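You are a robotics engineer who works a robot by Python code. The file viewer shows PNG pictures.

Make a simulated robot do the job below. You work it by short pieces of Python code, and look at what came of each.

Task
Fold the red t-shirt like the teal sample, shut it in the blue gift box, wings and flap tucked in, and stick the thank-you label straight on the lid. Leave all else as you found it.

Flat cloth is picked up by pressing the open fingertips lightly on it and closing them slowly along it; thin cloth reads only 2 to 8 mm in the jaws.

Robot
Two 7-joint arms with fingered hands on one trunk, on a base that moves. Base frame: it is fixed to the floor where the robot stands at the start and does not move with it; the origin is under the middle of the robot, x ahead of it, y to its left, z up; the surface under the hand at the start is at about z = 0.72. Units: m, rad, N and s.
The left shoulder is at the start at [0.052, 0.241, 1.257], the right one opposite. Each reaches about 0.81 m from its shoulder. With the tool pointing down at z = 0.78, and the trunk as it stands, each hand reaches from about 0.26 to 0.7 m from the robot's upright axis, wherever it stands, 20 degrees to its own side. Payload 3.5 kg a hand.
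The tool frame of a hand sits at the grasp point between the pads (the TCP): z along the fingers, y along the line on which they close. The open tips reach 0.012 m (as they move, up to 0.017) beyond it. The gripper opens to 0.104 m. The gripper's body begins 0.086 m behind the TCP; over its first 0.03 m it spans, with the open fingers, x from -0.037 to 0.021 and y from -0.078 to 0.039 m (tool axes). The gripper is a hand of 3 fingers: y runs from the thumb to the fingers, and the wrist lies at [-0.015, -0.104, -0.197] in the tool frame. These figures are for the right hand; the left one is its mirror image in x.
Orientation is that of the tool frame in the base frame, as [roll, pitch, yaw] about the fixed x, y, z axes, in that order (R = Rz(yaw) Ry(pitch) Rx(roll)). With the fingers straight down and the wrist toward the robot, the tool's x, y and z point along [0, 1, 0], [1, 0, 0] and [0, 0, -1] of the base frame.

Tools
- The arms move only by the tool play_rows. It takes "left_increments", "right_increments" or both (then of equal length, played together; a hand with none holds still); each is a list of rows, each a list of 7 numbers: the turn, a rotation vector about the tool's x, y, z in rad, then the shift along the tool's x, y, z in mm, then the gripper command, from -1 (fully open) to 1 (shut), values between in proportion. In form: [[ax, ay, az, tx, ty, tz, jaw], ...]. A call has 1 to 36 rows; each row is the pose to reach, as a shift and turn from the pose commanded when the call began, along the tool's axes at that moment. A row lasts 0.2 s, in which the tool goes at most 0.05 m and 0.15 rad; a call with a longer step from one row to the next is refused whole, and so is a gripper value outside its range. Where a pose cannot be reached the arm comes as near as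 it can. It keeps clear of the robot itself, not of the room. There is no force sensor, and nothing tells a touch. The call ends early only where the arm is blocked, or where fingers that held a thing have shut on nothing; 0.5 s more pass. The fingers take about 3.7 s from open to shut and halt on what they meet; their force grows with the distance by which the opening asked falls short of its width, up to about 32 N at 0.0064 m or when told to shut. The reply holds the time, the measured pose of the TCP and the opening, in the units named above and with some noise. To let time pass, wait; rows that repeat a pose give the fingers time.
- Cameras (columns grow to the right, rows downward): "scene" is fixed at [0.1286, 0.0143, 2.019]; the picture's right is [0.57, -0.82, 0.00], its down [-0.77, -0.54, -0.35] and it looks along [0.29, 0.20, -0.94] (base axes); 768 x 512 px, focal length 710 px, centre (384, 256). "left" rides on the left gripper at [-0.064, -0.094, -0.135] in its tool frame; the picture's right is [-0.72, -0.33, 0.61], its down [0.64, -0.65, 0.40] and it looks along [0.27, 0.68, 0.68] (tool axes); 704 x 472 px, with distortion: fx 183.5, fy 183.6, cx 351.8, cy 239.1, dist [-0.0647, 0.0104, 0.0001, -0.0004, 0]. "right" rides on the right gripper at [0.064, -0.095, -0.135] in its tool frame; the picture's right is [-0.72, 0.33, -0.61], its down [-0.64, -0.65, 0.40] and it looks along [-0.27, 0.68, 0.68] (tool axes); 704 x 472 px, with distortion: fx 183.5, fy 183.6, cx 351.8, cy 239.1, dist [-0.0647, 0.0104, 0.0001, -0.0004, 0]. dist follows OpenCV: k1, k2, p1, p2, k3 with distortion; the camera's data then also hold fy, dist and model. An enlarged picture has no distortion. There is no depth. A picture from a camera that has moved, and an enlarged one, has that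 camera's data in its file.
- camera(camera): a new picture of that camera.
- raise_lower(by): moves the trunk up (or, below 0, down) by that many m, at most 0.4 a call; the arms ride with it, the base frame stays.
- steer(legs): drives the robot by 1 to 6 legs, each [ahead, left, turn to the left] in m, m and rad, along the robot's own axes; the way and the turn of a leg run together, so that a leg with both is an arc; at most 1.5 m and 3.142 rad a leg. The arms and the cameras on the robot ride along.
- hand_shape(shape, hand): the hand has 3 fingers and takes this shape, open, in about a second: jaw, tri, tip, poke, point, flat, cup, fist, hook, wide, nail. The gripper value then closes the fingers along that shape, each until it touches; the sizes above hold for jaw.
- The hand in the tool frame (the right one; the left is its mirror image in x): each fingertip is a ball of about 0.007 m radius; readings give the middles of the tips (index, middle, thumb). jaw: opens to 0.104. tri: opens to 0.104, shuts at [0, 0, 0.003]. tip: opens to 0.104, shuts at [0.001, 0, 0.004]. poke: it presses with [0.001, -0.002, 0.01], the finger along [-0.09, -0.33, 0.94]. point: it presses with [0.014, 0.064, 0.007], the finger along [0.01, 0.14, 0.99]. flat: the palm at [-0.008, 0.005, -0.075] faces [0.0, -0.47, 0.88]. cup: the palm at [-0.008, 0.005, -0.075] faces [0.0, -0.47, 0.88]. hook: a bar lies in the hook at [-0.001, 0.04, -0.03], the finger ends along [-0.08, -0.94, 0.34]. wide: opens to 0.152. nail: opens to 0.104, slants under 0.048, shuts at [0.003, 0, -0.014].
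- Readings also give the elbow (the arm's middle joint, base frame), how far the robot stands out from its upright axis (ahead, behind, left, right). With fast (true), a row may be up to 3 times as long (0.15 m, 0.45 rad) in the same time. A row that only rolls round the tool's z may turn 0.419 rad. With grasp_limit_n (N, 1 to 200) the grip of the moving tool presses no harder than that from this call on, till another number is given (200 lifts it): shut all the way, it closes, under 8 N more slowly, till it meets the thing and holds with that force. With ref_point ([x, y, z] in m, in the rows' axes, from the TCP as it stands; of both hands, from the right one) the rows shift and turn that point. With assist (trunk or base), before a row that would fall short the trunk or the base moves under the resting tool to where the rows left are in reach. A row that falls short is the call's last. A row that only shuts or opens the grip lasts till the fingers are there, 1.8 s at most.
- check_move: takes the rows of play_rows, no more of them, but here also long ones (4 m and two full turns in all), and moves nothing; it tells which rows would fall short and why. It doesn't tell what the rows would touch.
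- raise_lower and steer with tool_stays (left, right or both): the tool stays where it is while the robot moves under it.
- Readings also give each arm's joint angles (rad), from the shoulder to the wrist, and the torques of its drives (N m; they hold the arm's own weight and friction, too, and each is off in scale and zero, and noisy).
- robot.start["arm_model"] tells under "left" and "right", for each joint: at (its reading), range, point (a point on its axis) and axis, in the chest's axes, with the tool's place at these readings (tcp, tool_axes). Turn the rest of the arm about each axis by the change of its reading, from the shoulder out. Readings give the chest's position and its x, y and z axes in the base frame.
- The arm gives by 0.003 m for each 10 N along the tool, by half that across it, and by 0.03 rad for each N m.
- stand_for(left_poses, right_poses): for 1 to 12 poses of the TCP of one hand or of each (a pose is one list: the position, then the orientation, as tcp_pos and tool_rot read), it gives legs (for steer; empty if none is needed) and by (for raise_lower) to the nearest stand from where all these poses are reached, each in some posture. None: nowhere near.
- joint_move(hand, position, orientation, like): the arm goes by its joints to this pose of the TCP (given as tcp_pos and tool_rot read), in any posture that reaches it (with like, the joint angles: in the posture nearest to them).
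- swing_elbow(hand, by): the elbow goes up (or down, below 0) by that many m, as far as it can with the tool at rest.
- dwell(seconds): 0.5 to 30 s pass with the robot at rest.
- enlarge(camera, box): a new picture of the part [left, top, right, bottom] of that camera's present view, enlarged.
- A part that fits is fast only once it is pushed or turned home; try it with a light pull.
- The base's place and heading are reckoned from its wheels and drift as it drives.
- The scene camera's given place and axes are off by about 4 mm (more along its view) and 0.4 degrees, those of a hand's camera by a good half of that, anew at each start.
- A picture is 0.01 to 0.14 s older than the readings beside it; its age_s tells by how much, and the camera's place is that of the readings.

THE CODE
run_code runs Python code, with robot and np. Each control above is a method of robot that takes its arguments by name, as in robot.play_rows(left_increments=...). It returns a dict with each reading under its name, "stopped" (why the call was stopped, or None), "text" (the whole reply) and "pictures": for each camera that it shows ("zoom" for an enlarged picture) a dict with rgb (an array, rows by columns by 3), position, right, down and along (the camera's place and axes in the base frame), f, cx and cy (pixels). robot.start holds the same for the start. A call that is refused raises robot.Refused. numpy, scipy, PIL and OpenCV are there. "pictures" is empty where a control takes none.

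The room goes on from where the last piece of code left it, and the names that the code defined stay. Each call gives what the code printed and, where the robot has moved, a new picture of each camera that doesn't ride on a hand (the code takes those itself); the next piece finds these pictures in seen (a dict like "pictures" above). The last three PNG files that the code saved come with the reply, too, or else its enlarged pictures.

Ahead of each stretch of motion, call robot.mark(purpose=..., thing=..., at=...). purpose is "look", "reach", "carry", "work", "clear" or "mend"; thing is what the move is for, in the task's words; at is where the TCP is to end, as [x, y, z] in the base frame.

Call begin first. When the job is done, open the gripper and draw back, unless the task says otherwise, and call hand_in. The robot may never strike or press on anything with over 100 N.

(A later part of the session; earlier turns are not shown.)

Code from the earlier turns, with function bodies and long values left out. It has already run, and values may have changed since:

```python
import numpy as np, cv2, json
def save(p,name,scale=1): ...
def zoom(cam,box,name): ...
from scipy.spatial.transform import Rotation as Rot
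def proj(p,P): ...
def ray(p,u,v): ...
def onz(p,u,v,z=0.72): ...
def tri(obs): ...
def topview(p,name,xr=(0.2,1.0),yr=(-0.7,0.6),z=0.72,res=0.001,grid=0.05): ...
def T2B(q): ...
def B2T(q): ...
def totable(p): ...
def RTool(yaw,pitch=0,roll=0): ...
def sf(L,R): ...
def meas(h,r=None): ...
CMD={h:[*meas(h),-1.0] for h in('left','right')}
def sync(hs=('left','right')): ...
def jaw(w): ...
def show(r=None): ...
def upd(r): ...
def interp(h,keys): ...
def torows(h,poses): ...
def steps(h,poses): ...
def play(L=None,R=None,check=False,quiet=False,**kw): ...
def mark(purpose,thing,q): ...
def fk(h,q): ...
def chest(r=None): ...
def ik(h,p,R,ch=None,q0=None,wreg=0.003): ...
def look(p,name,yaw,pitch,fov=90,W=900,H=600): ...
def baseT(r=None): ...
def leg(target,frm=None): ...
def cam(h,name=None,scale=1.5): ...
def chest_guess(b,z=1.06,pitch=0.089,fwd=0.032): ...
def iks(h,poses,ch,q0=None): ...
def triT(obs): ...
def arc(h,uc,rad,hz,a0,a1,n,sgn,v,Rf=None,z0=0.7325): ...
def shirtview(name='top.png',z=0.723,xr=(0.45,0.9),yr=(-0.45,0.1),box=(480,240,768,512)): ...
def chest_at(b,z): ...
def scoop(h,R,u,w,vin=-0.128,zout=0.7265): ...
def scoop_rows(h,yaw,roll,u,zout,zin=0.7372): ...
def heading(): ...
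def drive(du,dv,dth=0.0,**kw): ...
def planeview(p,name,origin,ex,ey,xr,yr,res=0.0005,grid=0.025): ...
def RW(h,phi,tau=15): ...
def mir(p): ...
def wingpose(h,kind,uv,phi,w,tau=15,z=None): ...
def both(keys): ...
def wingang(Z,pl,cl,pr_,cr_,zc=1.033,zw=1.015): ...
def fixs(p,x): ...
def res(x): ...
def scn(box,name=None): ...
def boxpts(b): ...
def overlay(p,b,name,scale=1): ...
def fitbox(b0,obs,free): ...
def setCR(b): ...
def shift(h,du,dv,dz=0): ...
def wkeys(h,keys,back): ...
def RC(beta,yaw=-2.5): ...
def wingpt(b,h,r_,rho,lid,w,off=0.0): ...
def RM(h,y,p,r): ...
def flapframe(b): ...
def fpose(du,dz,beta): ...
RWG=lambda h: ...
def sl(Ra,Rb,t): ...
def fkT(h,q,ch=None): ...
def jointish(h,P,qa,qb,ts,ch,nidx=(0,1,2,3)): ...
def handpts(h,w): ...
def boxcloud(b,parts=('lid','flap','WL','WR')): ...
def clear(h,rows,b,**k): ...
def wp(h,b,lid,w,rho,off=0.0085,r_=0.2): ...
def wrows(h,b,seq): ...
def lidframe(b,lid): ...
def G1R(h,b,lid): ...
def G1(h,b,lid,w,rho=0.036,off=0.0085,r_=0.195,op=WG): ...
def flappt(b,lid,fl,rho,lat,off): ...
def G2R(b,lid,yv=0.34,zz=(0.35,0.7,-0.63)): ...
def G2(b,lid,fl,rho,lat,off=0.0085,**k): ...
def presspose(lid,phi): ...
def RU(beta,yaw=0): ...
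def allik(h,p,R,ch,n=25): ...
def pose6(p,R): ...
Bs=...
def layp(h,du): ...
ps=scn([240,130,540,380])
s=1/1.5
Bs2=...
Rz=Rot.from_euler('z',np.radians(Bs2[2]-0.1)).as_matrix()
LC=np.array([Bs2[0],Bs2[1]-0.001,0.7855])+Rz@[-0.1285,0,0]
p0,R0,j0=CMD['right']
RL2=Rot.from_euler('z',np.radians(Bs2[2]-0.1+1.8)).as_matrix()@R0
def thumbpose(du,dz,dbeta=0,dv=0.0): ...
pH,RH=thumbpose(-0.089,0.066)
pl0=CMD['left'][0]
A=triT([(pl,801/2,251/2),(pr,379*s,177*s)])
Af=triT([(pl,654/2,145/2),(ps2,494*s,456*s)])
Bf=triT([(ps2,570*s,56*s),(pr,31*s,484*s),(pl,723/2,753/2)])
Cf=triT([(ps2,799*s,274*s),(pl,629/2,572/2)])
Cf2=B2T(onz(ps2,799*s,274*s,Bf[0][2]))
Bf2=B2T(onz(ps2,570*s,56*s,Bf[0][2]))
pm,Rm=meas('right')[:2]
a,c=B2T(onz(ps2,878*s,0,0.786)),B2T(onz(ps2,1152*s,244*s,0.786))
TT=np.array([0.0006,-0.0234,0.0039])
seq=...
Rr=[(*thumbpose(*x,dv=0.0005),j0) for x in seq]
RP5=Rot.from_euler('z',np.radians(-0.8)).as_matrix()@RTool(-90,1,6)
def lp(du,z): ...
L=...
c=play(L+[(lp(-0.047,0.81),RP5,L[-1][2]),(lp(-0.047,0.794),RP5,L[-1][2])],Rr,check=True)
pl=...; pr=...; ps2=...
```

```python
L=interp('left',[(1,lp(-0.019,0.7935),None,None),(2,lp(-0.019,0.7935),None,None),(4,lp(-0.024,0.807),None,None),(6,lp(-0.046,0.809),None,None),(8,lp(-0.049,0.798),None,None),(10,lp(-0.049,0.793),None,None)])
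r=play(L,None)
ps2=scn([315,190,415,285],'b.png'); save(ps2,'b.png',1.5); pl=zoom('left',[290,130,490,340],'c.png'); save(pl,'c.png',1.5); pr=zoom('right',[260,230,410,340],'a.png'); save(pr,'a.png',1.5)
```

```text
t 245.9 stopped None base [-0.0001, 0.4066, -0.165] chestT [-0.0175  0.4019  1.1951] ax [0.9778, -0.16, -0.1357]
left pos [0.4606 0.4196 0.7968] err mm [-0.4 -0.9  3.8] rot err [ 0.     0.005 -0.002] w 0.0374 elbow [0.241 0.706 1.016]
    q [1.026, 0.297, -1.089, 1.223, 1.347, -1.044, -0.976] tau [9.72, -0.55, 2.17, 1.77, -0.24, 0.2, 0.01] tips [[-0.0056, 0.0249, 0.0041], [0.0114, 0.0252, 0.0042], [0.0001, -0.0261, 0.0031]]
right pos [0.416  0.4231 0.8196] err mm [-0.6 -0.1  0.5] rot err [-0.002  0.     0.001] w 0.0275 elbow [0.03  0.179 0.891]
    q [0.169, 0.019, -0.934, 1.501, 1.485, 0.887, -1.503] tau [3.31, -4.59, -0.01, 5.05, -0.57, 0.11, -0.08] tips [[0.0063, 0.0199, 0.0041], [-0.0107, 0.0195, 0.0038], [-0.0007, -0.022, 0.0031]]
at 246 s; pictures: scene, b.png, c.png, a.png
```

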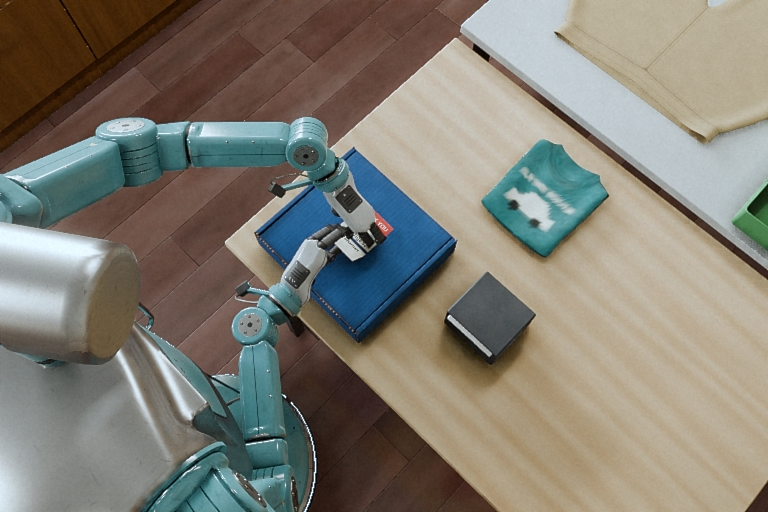

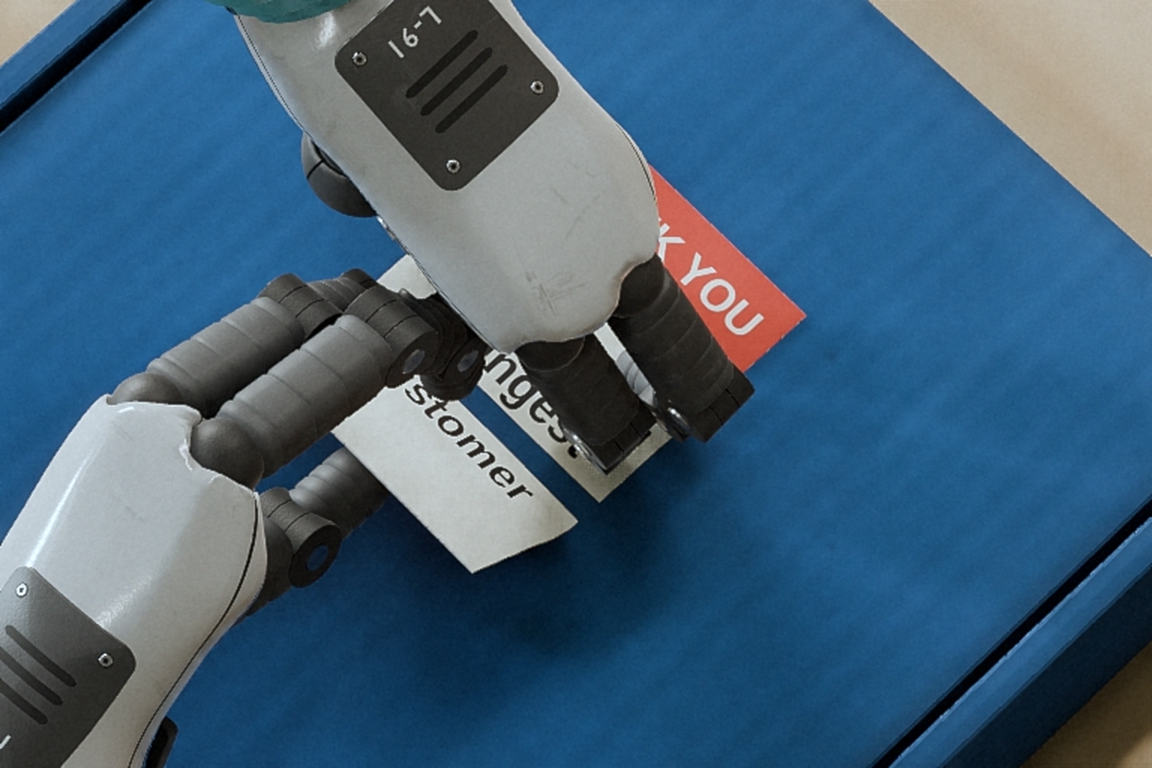

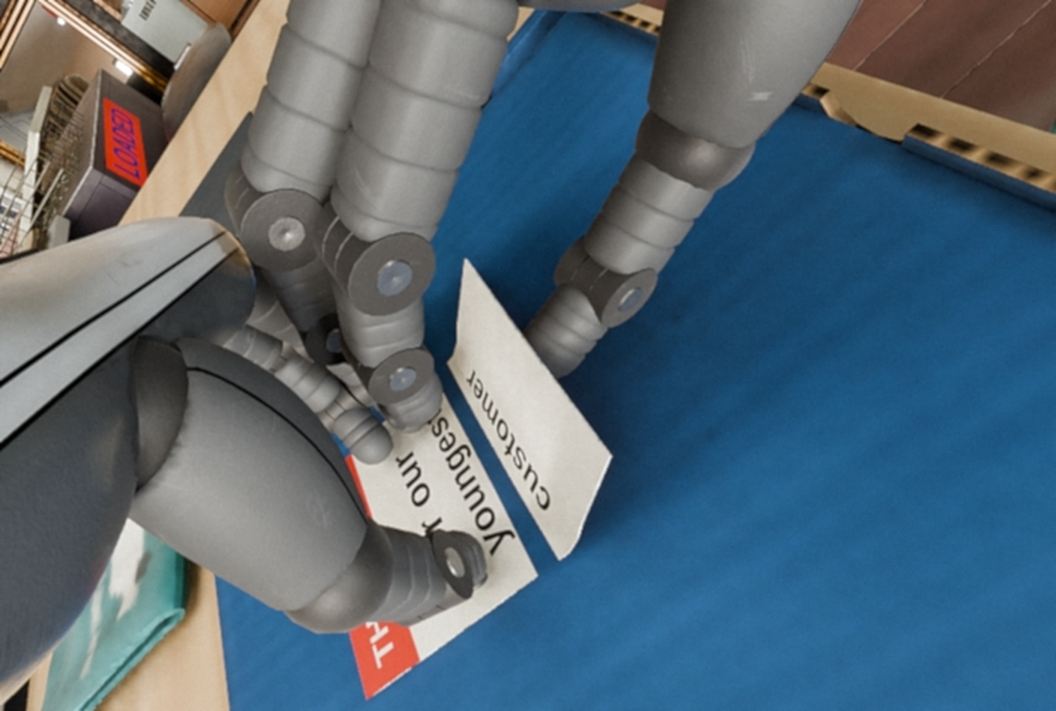

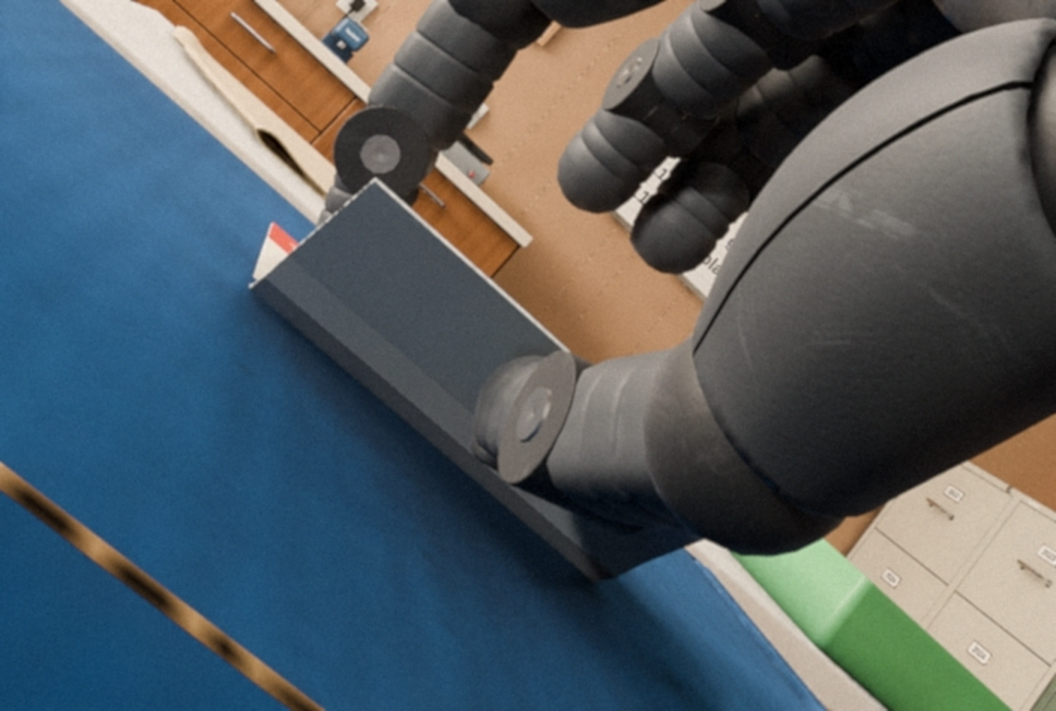

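```python
Rr=[(*thumbpose(*x,dv=0.0005),j0) for x in((-0.1045,0.0102,13),(-0.106,0.0085,14),(-0.108,0.0072,15),(-0.110,0.007,15))]
mark('clear','thank-you label',Rr[-1][0]); r=play(None,Rr)
ps2=scn([315,190,415,285],'b.png'); save(ps2,'b.png',1.5); pl=zoom('left',[290,130,490,340],'c.png'); save(pl,'c.png',1.5); pr=zoom('right',[260,230,410,340],'a.png'); save(pr,'a.png',1.5)
```

```text
t 247.1 stopped None base [-0.0001, 0.4066, -0.165] chestT [-0.0175  0.4019  1.195 ] ax [0.9777, -0.16, -0.1357]
left pos [0.4606 0.4195 0.7975] err mm [-0.4 -1.   4.5] rot err [ 0.002  0.003 -0.004] w 0.0349 elbow [0.242 0.706 1.017]
    q [1.028, 0.297, -1.091, 1.225, 1.346, -1.045, -0.97] tau [9.07, -0.11, 2.3, 1.34, -0.16, 0.3, -0.03] tips [[-0.0056, 0.0249, 0.0041], [0.0114, 0.0252, 0.0042], [-0.0003, -0.0266, 0.0046]]
right pos [0.4103 0.423  0.8142] err mm [-0.6 -0.2  0.7] rot err [-0.001  0.002  0.002] w 0.0278 elbow [0.021 0.181 0.89 ]
    q [0.14, 0.01, -0.911, 1.538, 1.546, 0.86, -1.574] tau [2.91, -4.32, -0.51, 5.25, -0.72, 0.16, -0.07] tips [[0.0063, 0.0199, 0.0041], [-0.0107, 0.0195, 0.0038], [-0.0002, -0.0208, 0.0035]]
at 247 s; pictures: scene, b.png, c.png, a.png
```

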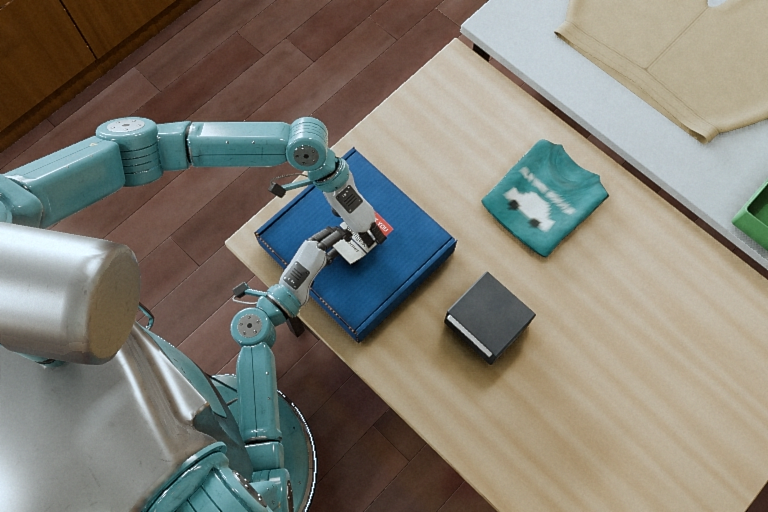

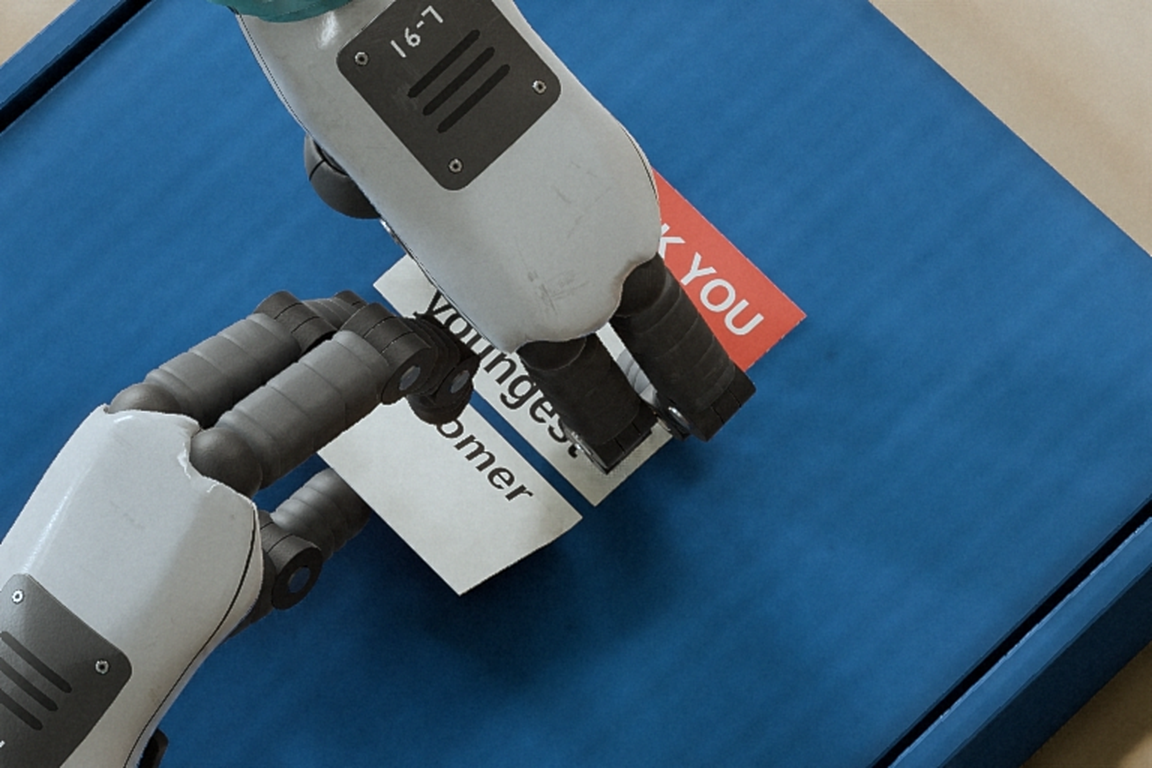

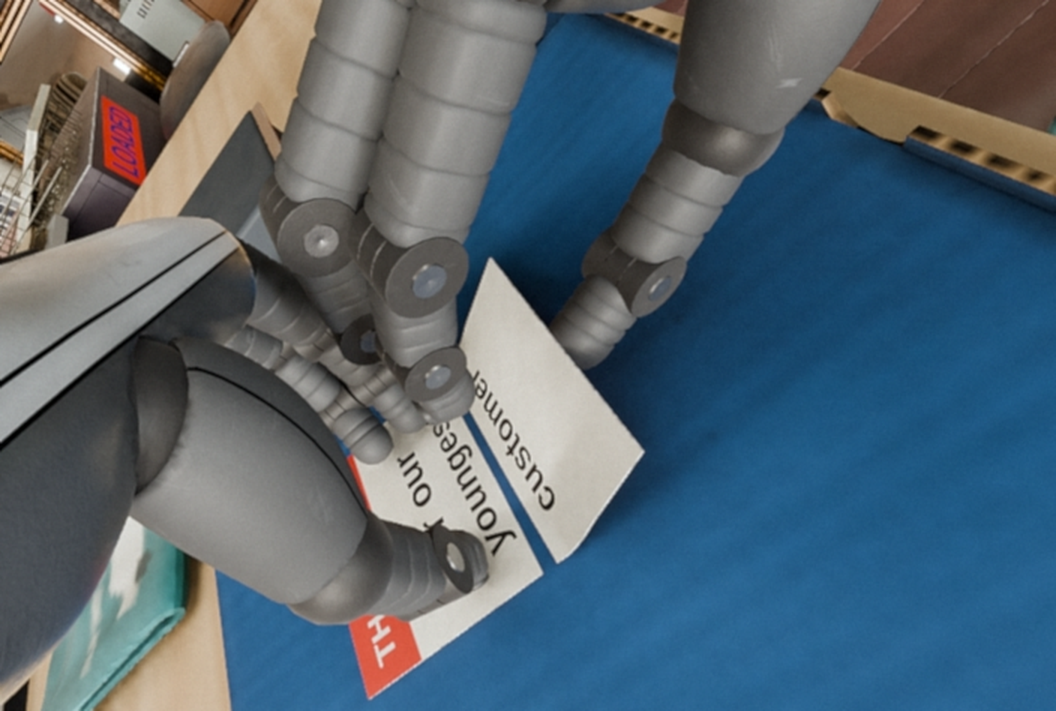

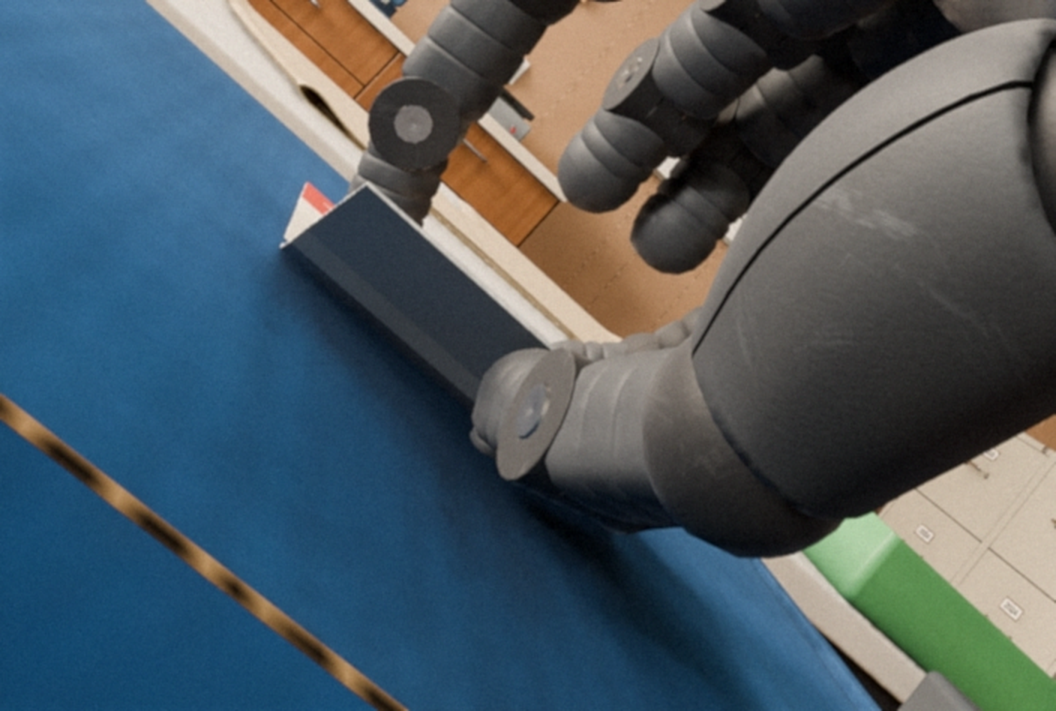

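```python
Rr=[(*thumbpose(*x,dv=0.0005),j0) for x in((-0.112,0.007,15),(-0.1145,0.007,15),(-0.117,0.007,15))]
r=play(None,Rr)
ps2=scn([315,190,415,285],'b.png'); save(ps2,'b.png',1.5); pl=zoom('left',[290,130,490,340],'c.png'); save(pl,'c.png',1.5); pr=zoom('right',[260,230,410,340],'a.png'); save(pr,'a.png',1.5)
```

```text
t 248.2 stopped None base [-0.0001, 0.4066, -0.165] chestT [-0.0175  0.402   1.195 ] ax [0.9777, -0.16, -0.1357]
left pos [0.4608 0.4197 0.7971] err mm [-0.2 -0.8  4.1] rot err [ 0.     0.005 -0.002] w 0.0355 elbow [0.242 0.706 1.016]
    q [1.026, 0.297, -1.089, 1.225, 1.347, -1.044, -0.974] tau [9.18, -0.13, 2.34, 1.72, -0.1, 0.16, 0.02] tips [[-0.0056, 0.0249, 0.0041], [0.0114, 0.0252, 0.0042], [-0.0005, -0.0262, 0.0021]]
right pos [0.403  0.4233 0.8141] err mm [-1.  -0.1  0.6] rot err [-0.001  0.001  0.001] w 0.0278 elbow [0.016 0.179 0.89 ]
    q [0.122, 0.017, -0.918, 1.552, 1.536, 0.867, -1.576] tau [3.35, -4.6, -0.01, 4.55, -0.7, 0.08, -0.02] tips [[0.0063, 0.0199, 0.0041], [-0.0107, 0.0195, 0.0038], [-0.0002, -0.0208, 0.0035]]
at 248 s; pictures: scene, b.png, c.png, a.png
```

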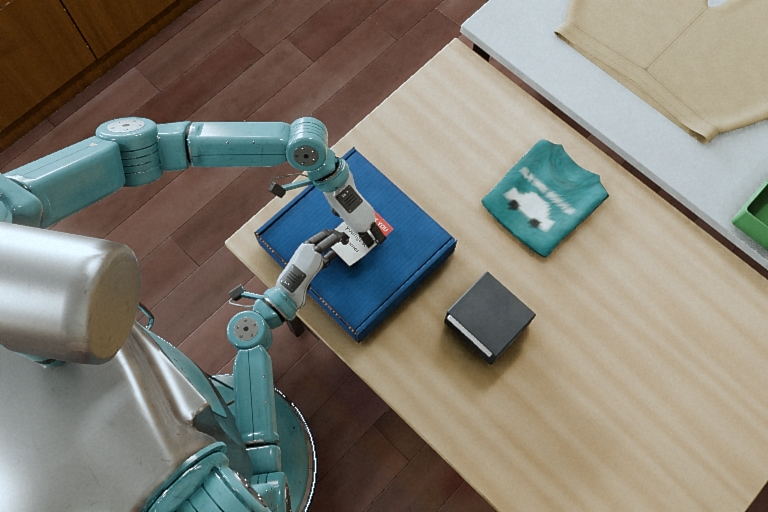

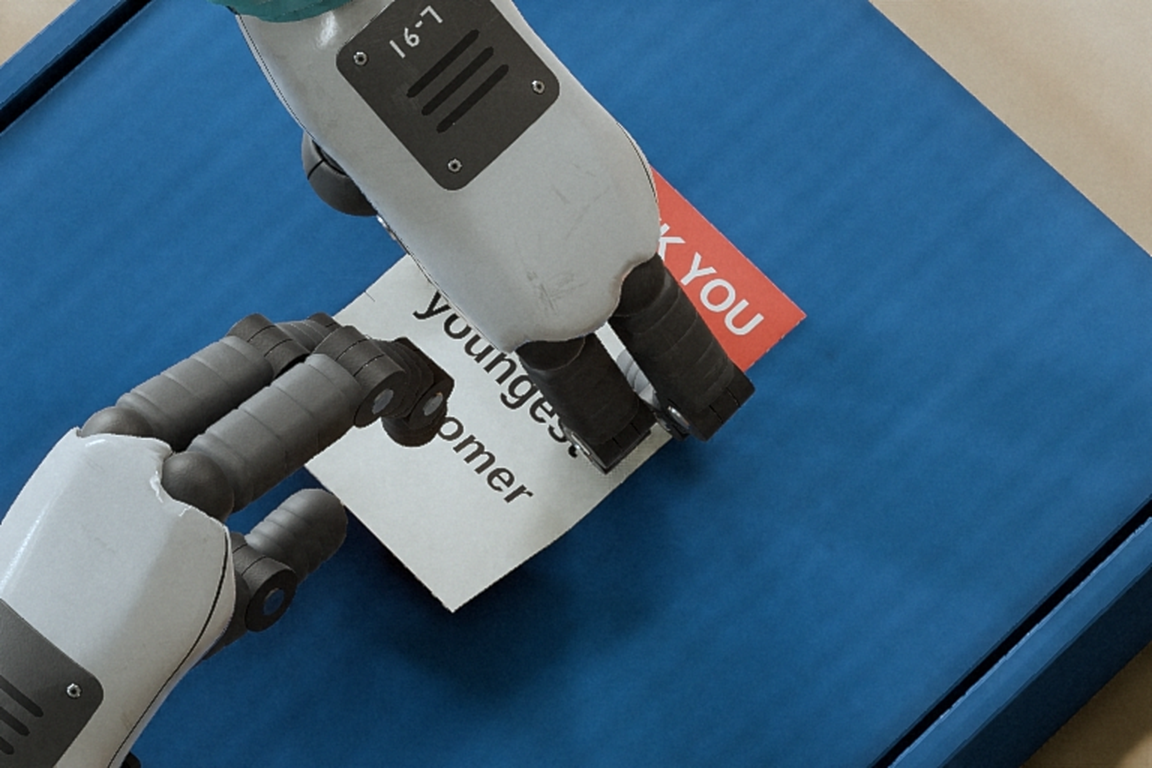

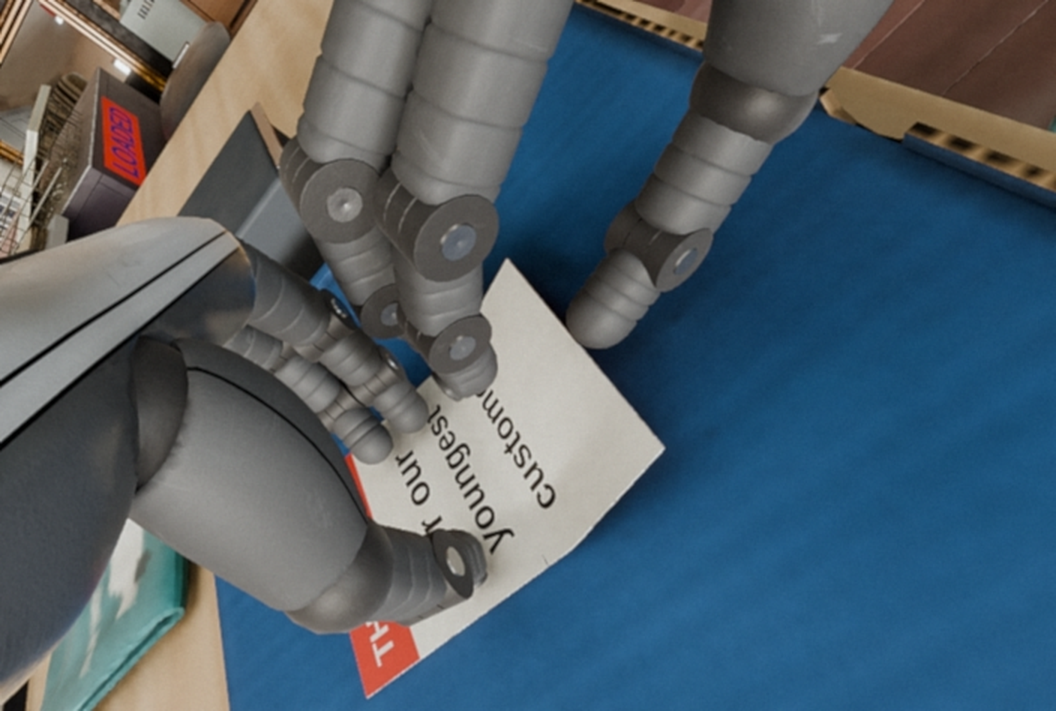

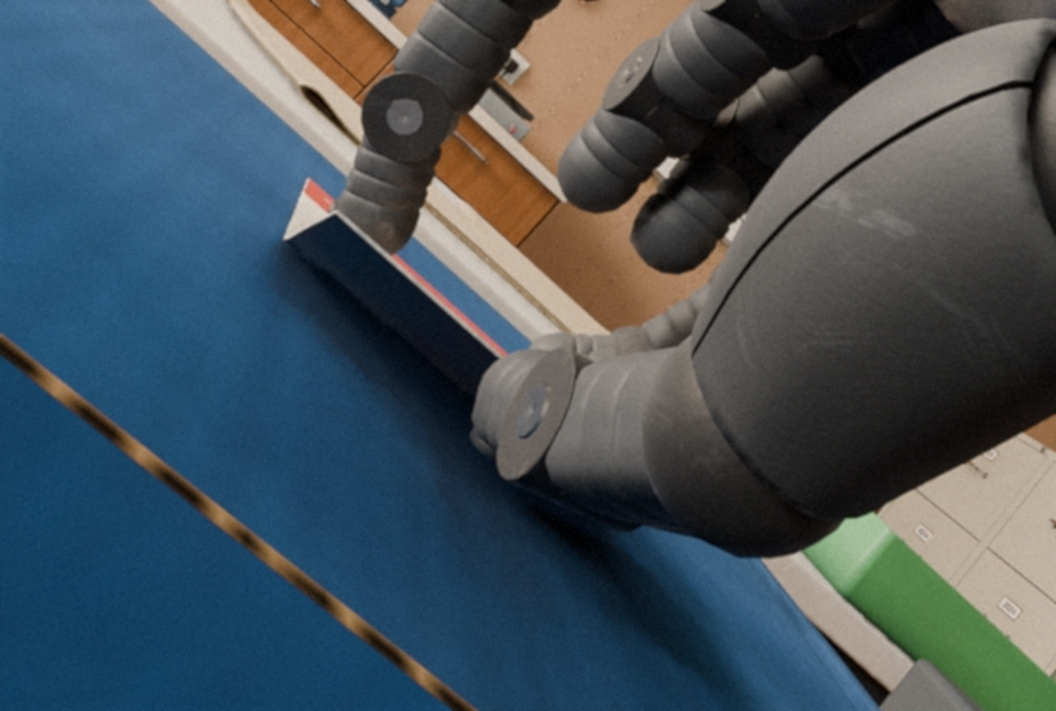

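```python
p0,R0,_=CMD['right']
Rr=interp('right',[(2,p0+[-0.016,0,0.001],None,None),(5,p0+[-0.045,-0.03,0.03],None,jaw(0.045)),(11,[0.33,0.26,0.89],None,-1.0)])
L=interp('left',[(3,None,None,None),(5,lp(-0.053,0.808),None,None),(8,lp(-0.092,0.812),None,None),(10,lp(-0.097,0.798),None,None),(12,lp(-0.097,0.7915),None,None),(14,None,None,None)])
c=play(L,Rr,check=True)
if 'every row is in reach' in c['text']:
    mark('work','press the thank-you label onto the lid',L[-1][0]); r=play(L,Rr)
    ps2=scn([315,190,415,285],'b.png'); save(ps2,'b.png',1.5); pl=zoom('left',[290,160,490,370],'c.png'); save(pl,'c.png',1.5); pr=cam('right','a.png')
```

```text
left max step [0.017 0.   ] rows 14
right max step [0.03 0.  ] rows 14
every row is in reach
left fingertips at the last pose, as now bent (base frame): [[0.465, 0.327, 0.788], [0.482, 0.324, 0.789], [0.48, 0.376, 0.788]]
right fingertips at the last pose, as now bent (base frame): [[0.383, 0.209, 0.903], [0.381, 0.192, 0.904], [0.357, 0.204, 0.871]]
t 251.4 stopped None base [-0.0001, 0.4065, -0.165] chestT [-0.0171  0.4013  1.1952] ax [0.9777, -0.1601, -0.136]
left pos [0.413  0.4194 0.7947] err mm [-0.1 -1.9  3.2] rot err [-0.005  0.003 -0.003] w 0.0317 elbow [0.222 0.737 1.006]
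    q [0.958, 0.408, -1.138, 1.484, 1.271, -1.004, -0.805] tau [8.74, 1.51, 3.22, 1.31, -0.14, -0.17, -0.05] tips [[-0.0059, 0.0193, 0.0026], [0.0106, 0.0206, 0.0017], [-0.0011, -0.014, -0.0003]]
right pos [0.3297 0.2599 0.8903] err mm [-0.3 -0.1  0.3] rot err [0.001 0.002 0.002] w 0.103 elbow [-0.072  0.023  0.933]
    q [-0.218, 0.538, -0.73, 2.274, 1.772, 0.831, -1.737] tau [-0.15, 1.15, 0.52, 4.91, -0.67, -0.1, -0.05] tips [[0.006, 0.0574, 0.0026], [-0.0113, 0.0591, 0.0046], [-0.0004, -0.0595, 0.0018]]
at 251 s; pictures: scene, b.png, c.png, a.png
```

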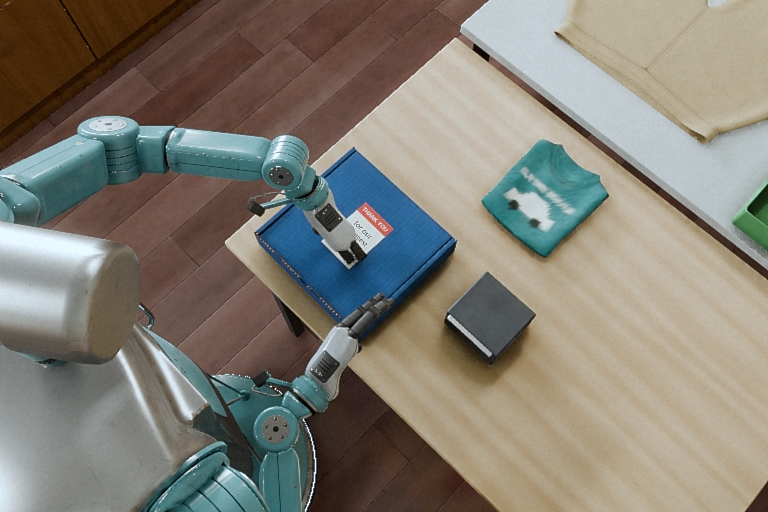

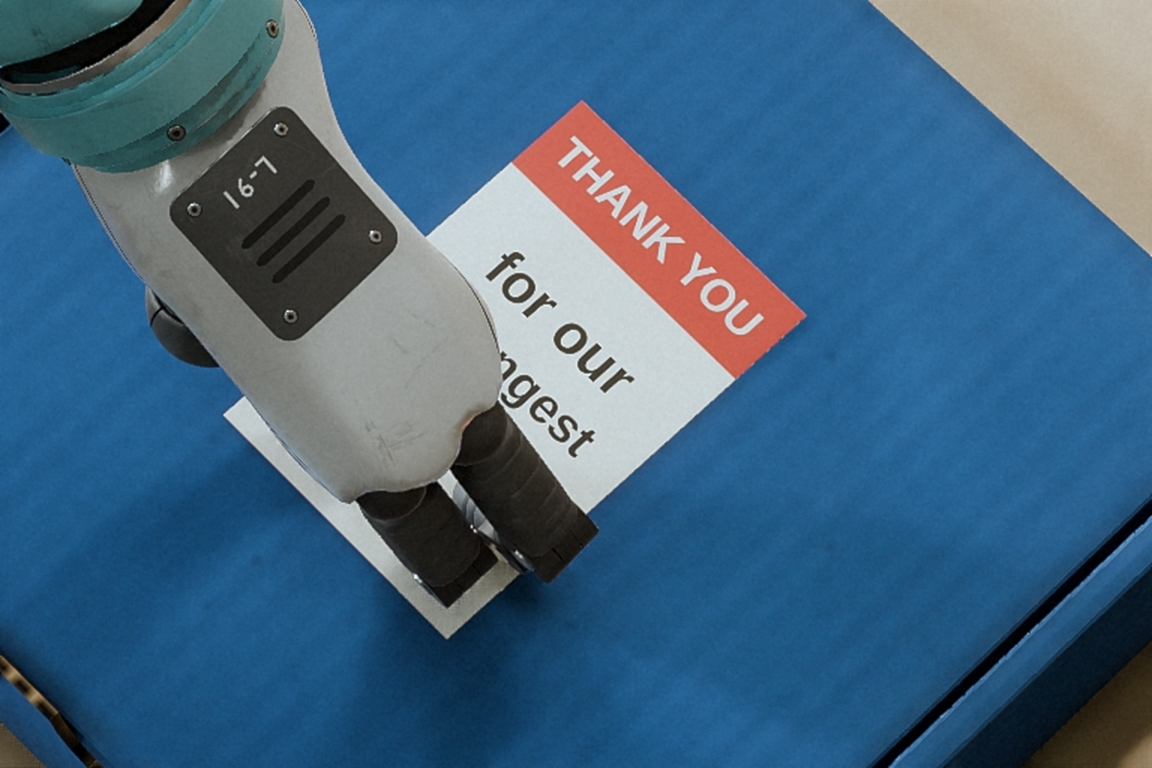

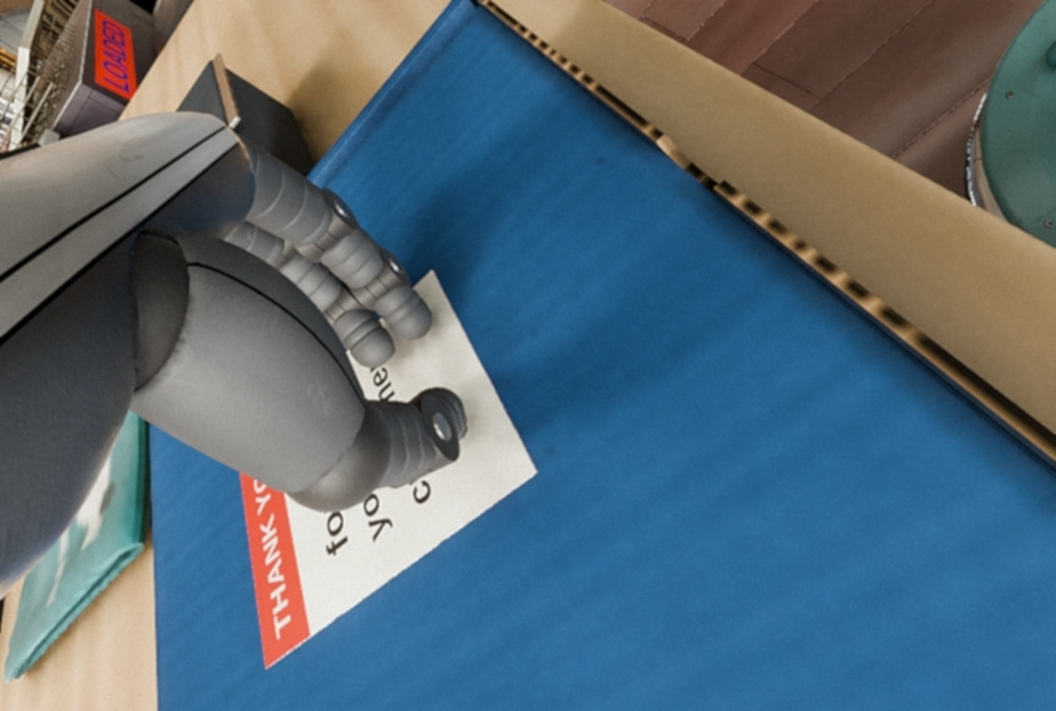

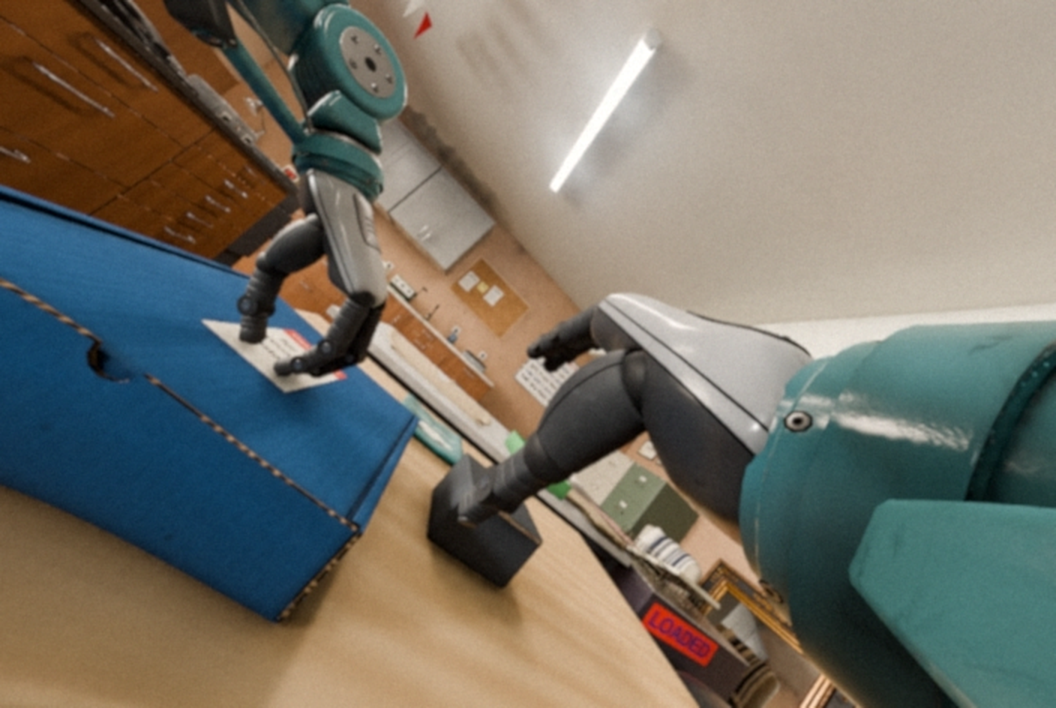

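```python
L=interp('left',[(3,lp(-0.096,0.808),None,None),(6,lp(-0.05,0.818),None,None),(8,lp(-0.021,0.810),None,None),(10,lp(-0.02,0.7975),None,None),(12,lp(-0.02,0.7925),None,None),(14,None,None,None)])
r=play(L,None)
pl=zoom('left',[290,160,490,370],'c.png'); save(pl,'c.png',1.5); pr=zoom('right',[90,160,290,300],'a.png'); save(pr,'a.png',1.5)
```

```text
t 254.5 stopped None base [-0.0001, 0.4066, -0.165] chestT [-0.0177  0.4019  1.1953] ax [0.9778, -0.16, -0.1354]
left pos [0.4905 0.4194 0.7977] err mm [ 0.4 -0.6  5.2] rot err [ 0.002  0.005 -0.004] w 0.0362 elbow [0.255 0.682 1.028]
    q [1.084, 0.215, -1.072, 1.021, 1.403, -1.056, -1.101] tau [9.26, -0.54, 1.82, 1.46, -0.12, 0.28, -0.02] tips [[-0.0066, 0.0255, 0.0045], [0.0106, 0.0253, 0.0044], [0.0004, -0.0273, 0.0032]]
right pos [0.3292 0.2601 0.8903] err mm [-0.8  0.1  0.3] rot err [-0.001 -0.     0.002] w 0.103 elbow [-0.072  0.023  0.933]
    q [-0.22, 0.539, -0.73, 2.274, 1.772, 0.831, -1.735] tau [-0.03, 1.38, 0.75, 4.74, -0.61, -0.05, -0.05] tips [[0.006, 0.0574, 0.0026], [-0.0113, 0.0591, 0.0046], [-0.0004, -0.0595, 0.0018]]
at 255 s; pictures: scene, c.png, a.png
```

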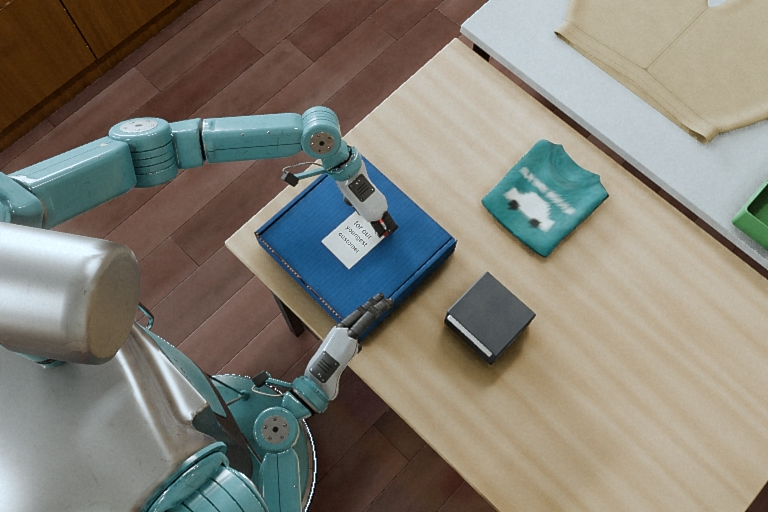

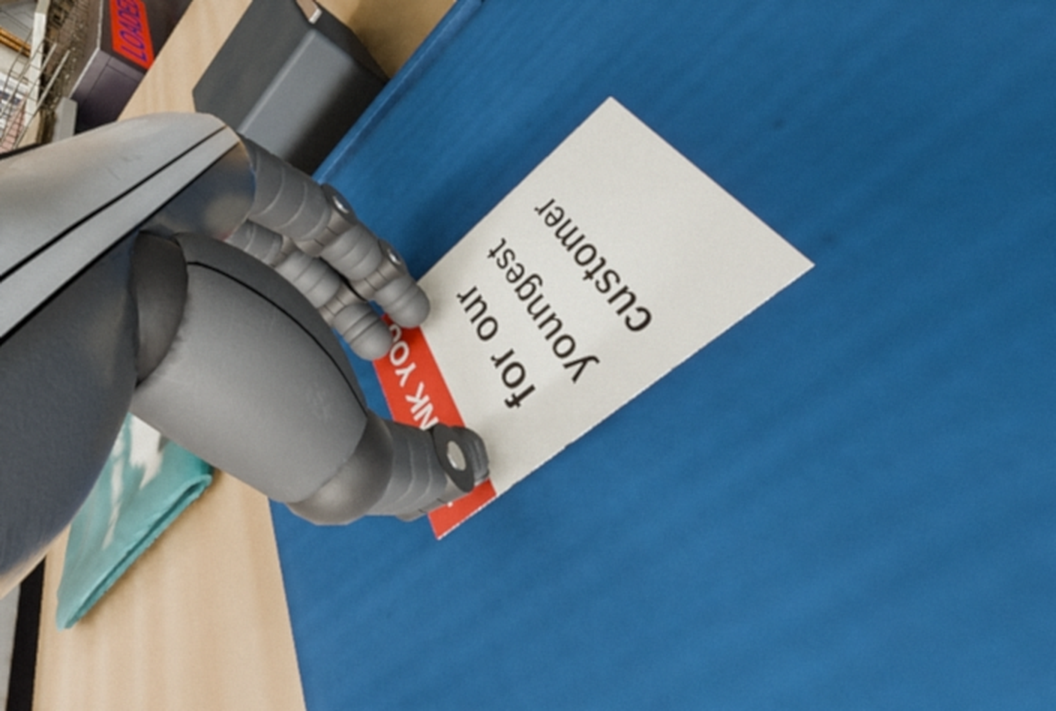

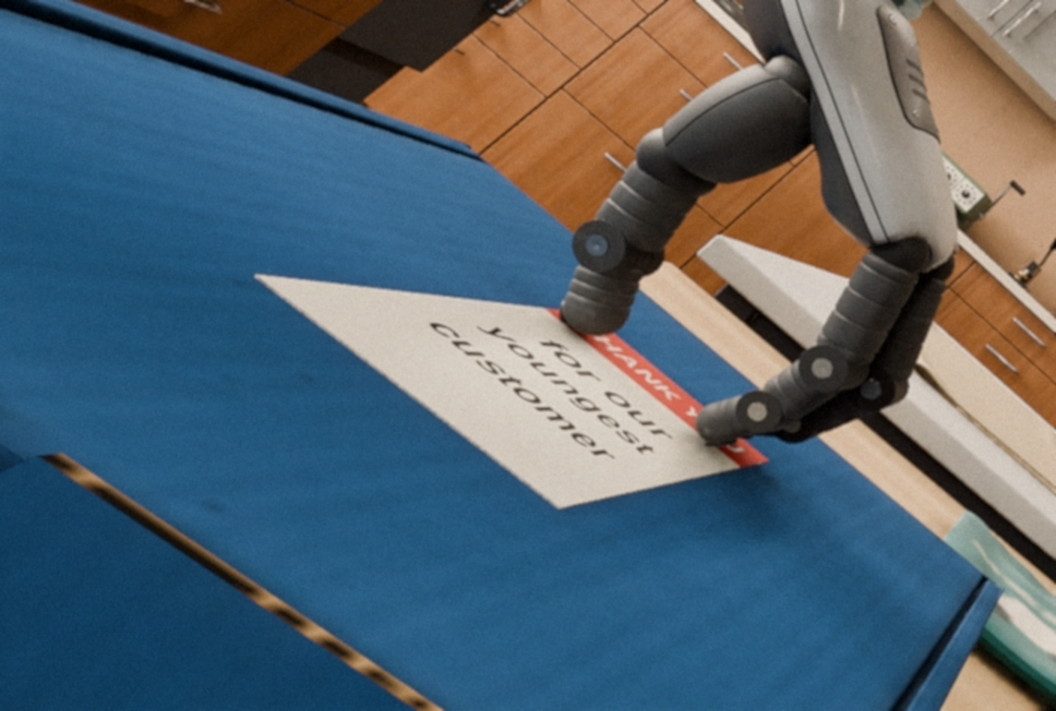

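```python
p0=CMD['left'][0]
L=interp('left',[(3,p0+[-0.002,0.003,0.035],None,None),(13,[0.36,0.60,0.93],None,-1.0)])
c=play(L,None,check=True)
if 'every row is in reach' in c['text']:
    mark('clear','thank-you label on the blue gift box',L[-1][0]); r=play(L,None)
    ps=scn([240,130,480,350],'a.png'); save(ps,'a.png',2); pl=cam('left','b.png'); pr=zoom('right',[0,110,300,430],'c.png'); save(pr,'c.png',1.5)
```

```text
left max step [0.038 0.   ] rows 13
every row is in reach
left fingertips at the last pose, as now bent (base frame): [[0.442, 0.512, 0.926], [0.458, 0.509, 0.928], [0.456, 0.562, 0.927]]
t 258.1 stopped None base [-0.0001, 0.4066, -0.165] chestT [-0.0167  0.4018  1.1943] ax [0.9776, -0.16, -0.1369]
left pos [0.36   0.6001 0.9304] err mm [-0.   0.1  0.4] rot err [-0.004  0.003 -0.002] w 0.095 elbow [0.145 0.889 1.084]
    q [0.949, 1.023, -0.85, 1.993, 1.656, -1.213, -0.852] tau [8.85, 4.34, 5.16, 1.11, 0.42, 0.38, 0.03] tips [[-0.0062, 0.0581, 0.002], [0.0115, 0.0594, 0.0036], [-0.0004, -0.0594, 0.0011]]
right pos [0.3298 0.2601 0.8902] err mm [-0.2  0.1  0.2] rot err [ 0.001 -0.     0.002] w 0.103 elbow [-0.072  0.023  0.932]
    q [-0.22, 0.539, -0.73, 2.278, 1.773, 0.831, -1.738] tau [-0.02, 1.02, 0.52, 4.91, -0.65, -0.07, -0.07] tips [[0.006, 0.0574, 0.0026], [-0.0113, 0.0591, 0.0046], [-0.0004, -0.0595, 0.0018]]
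at 260 s; pictures: scene, a.png, b.png, c.png
```

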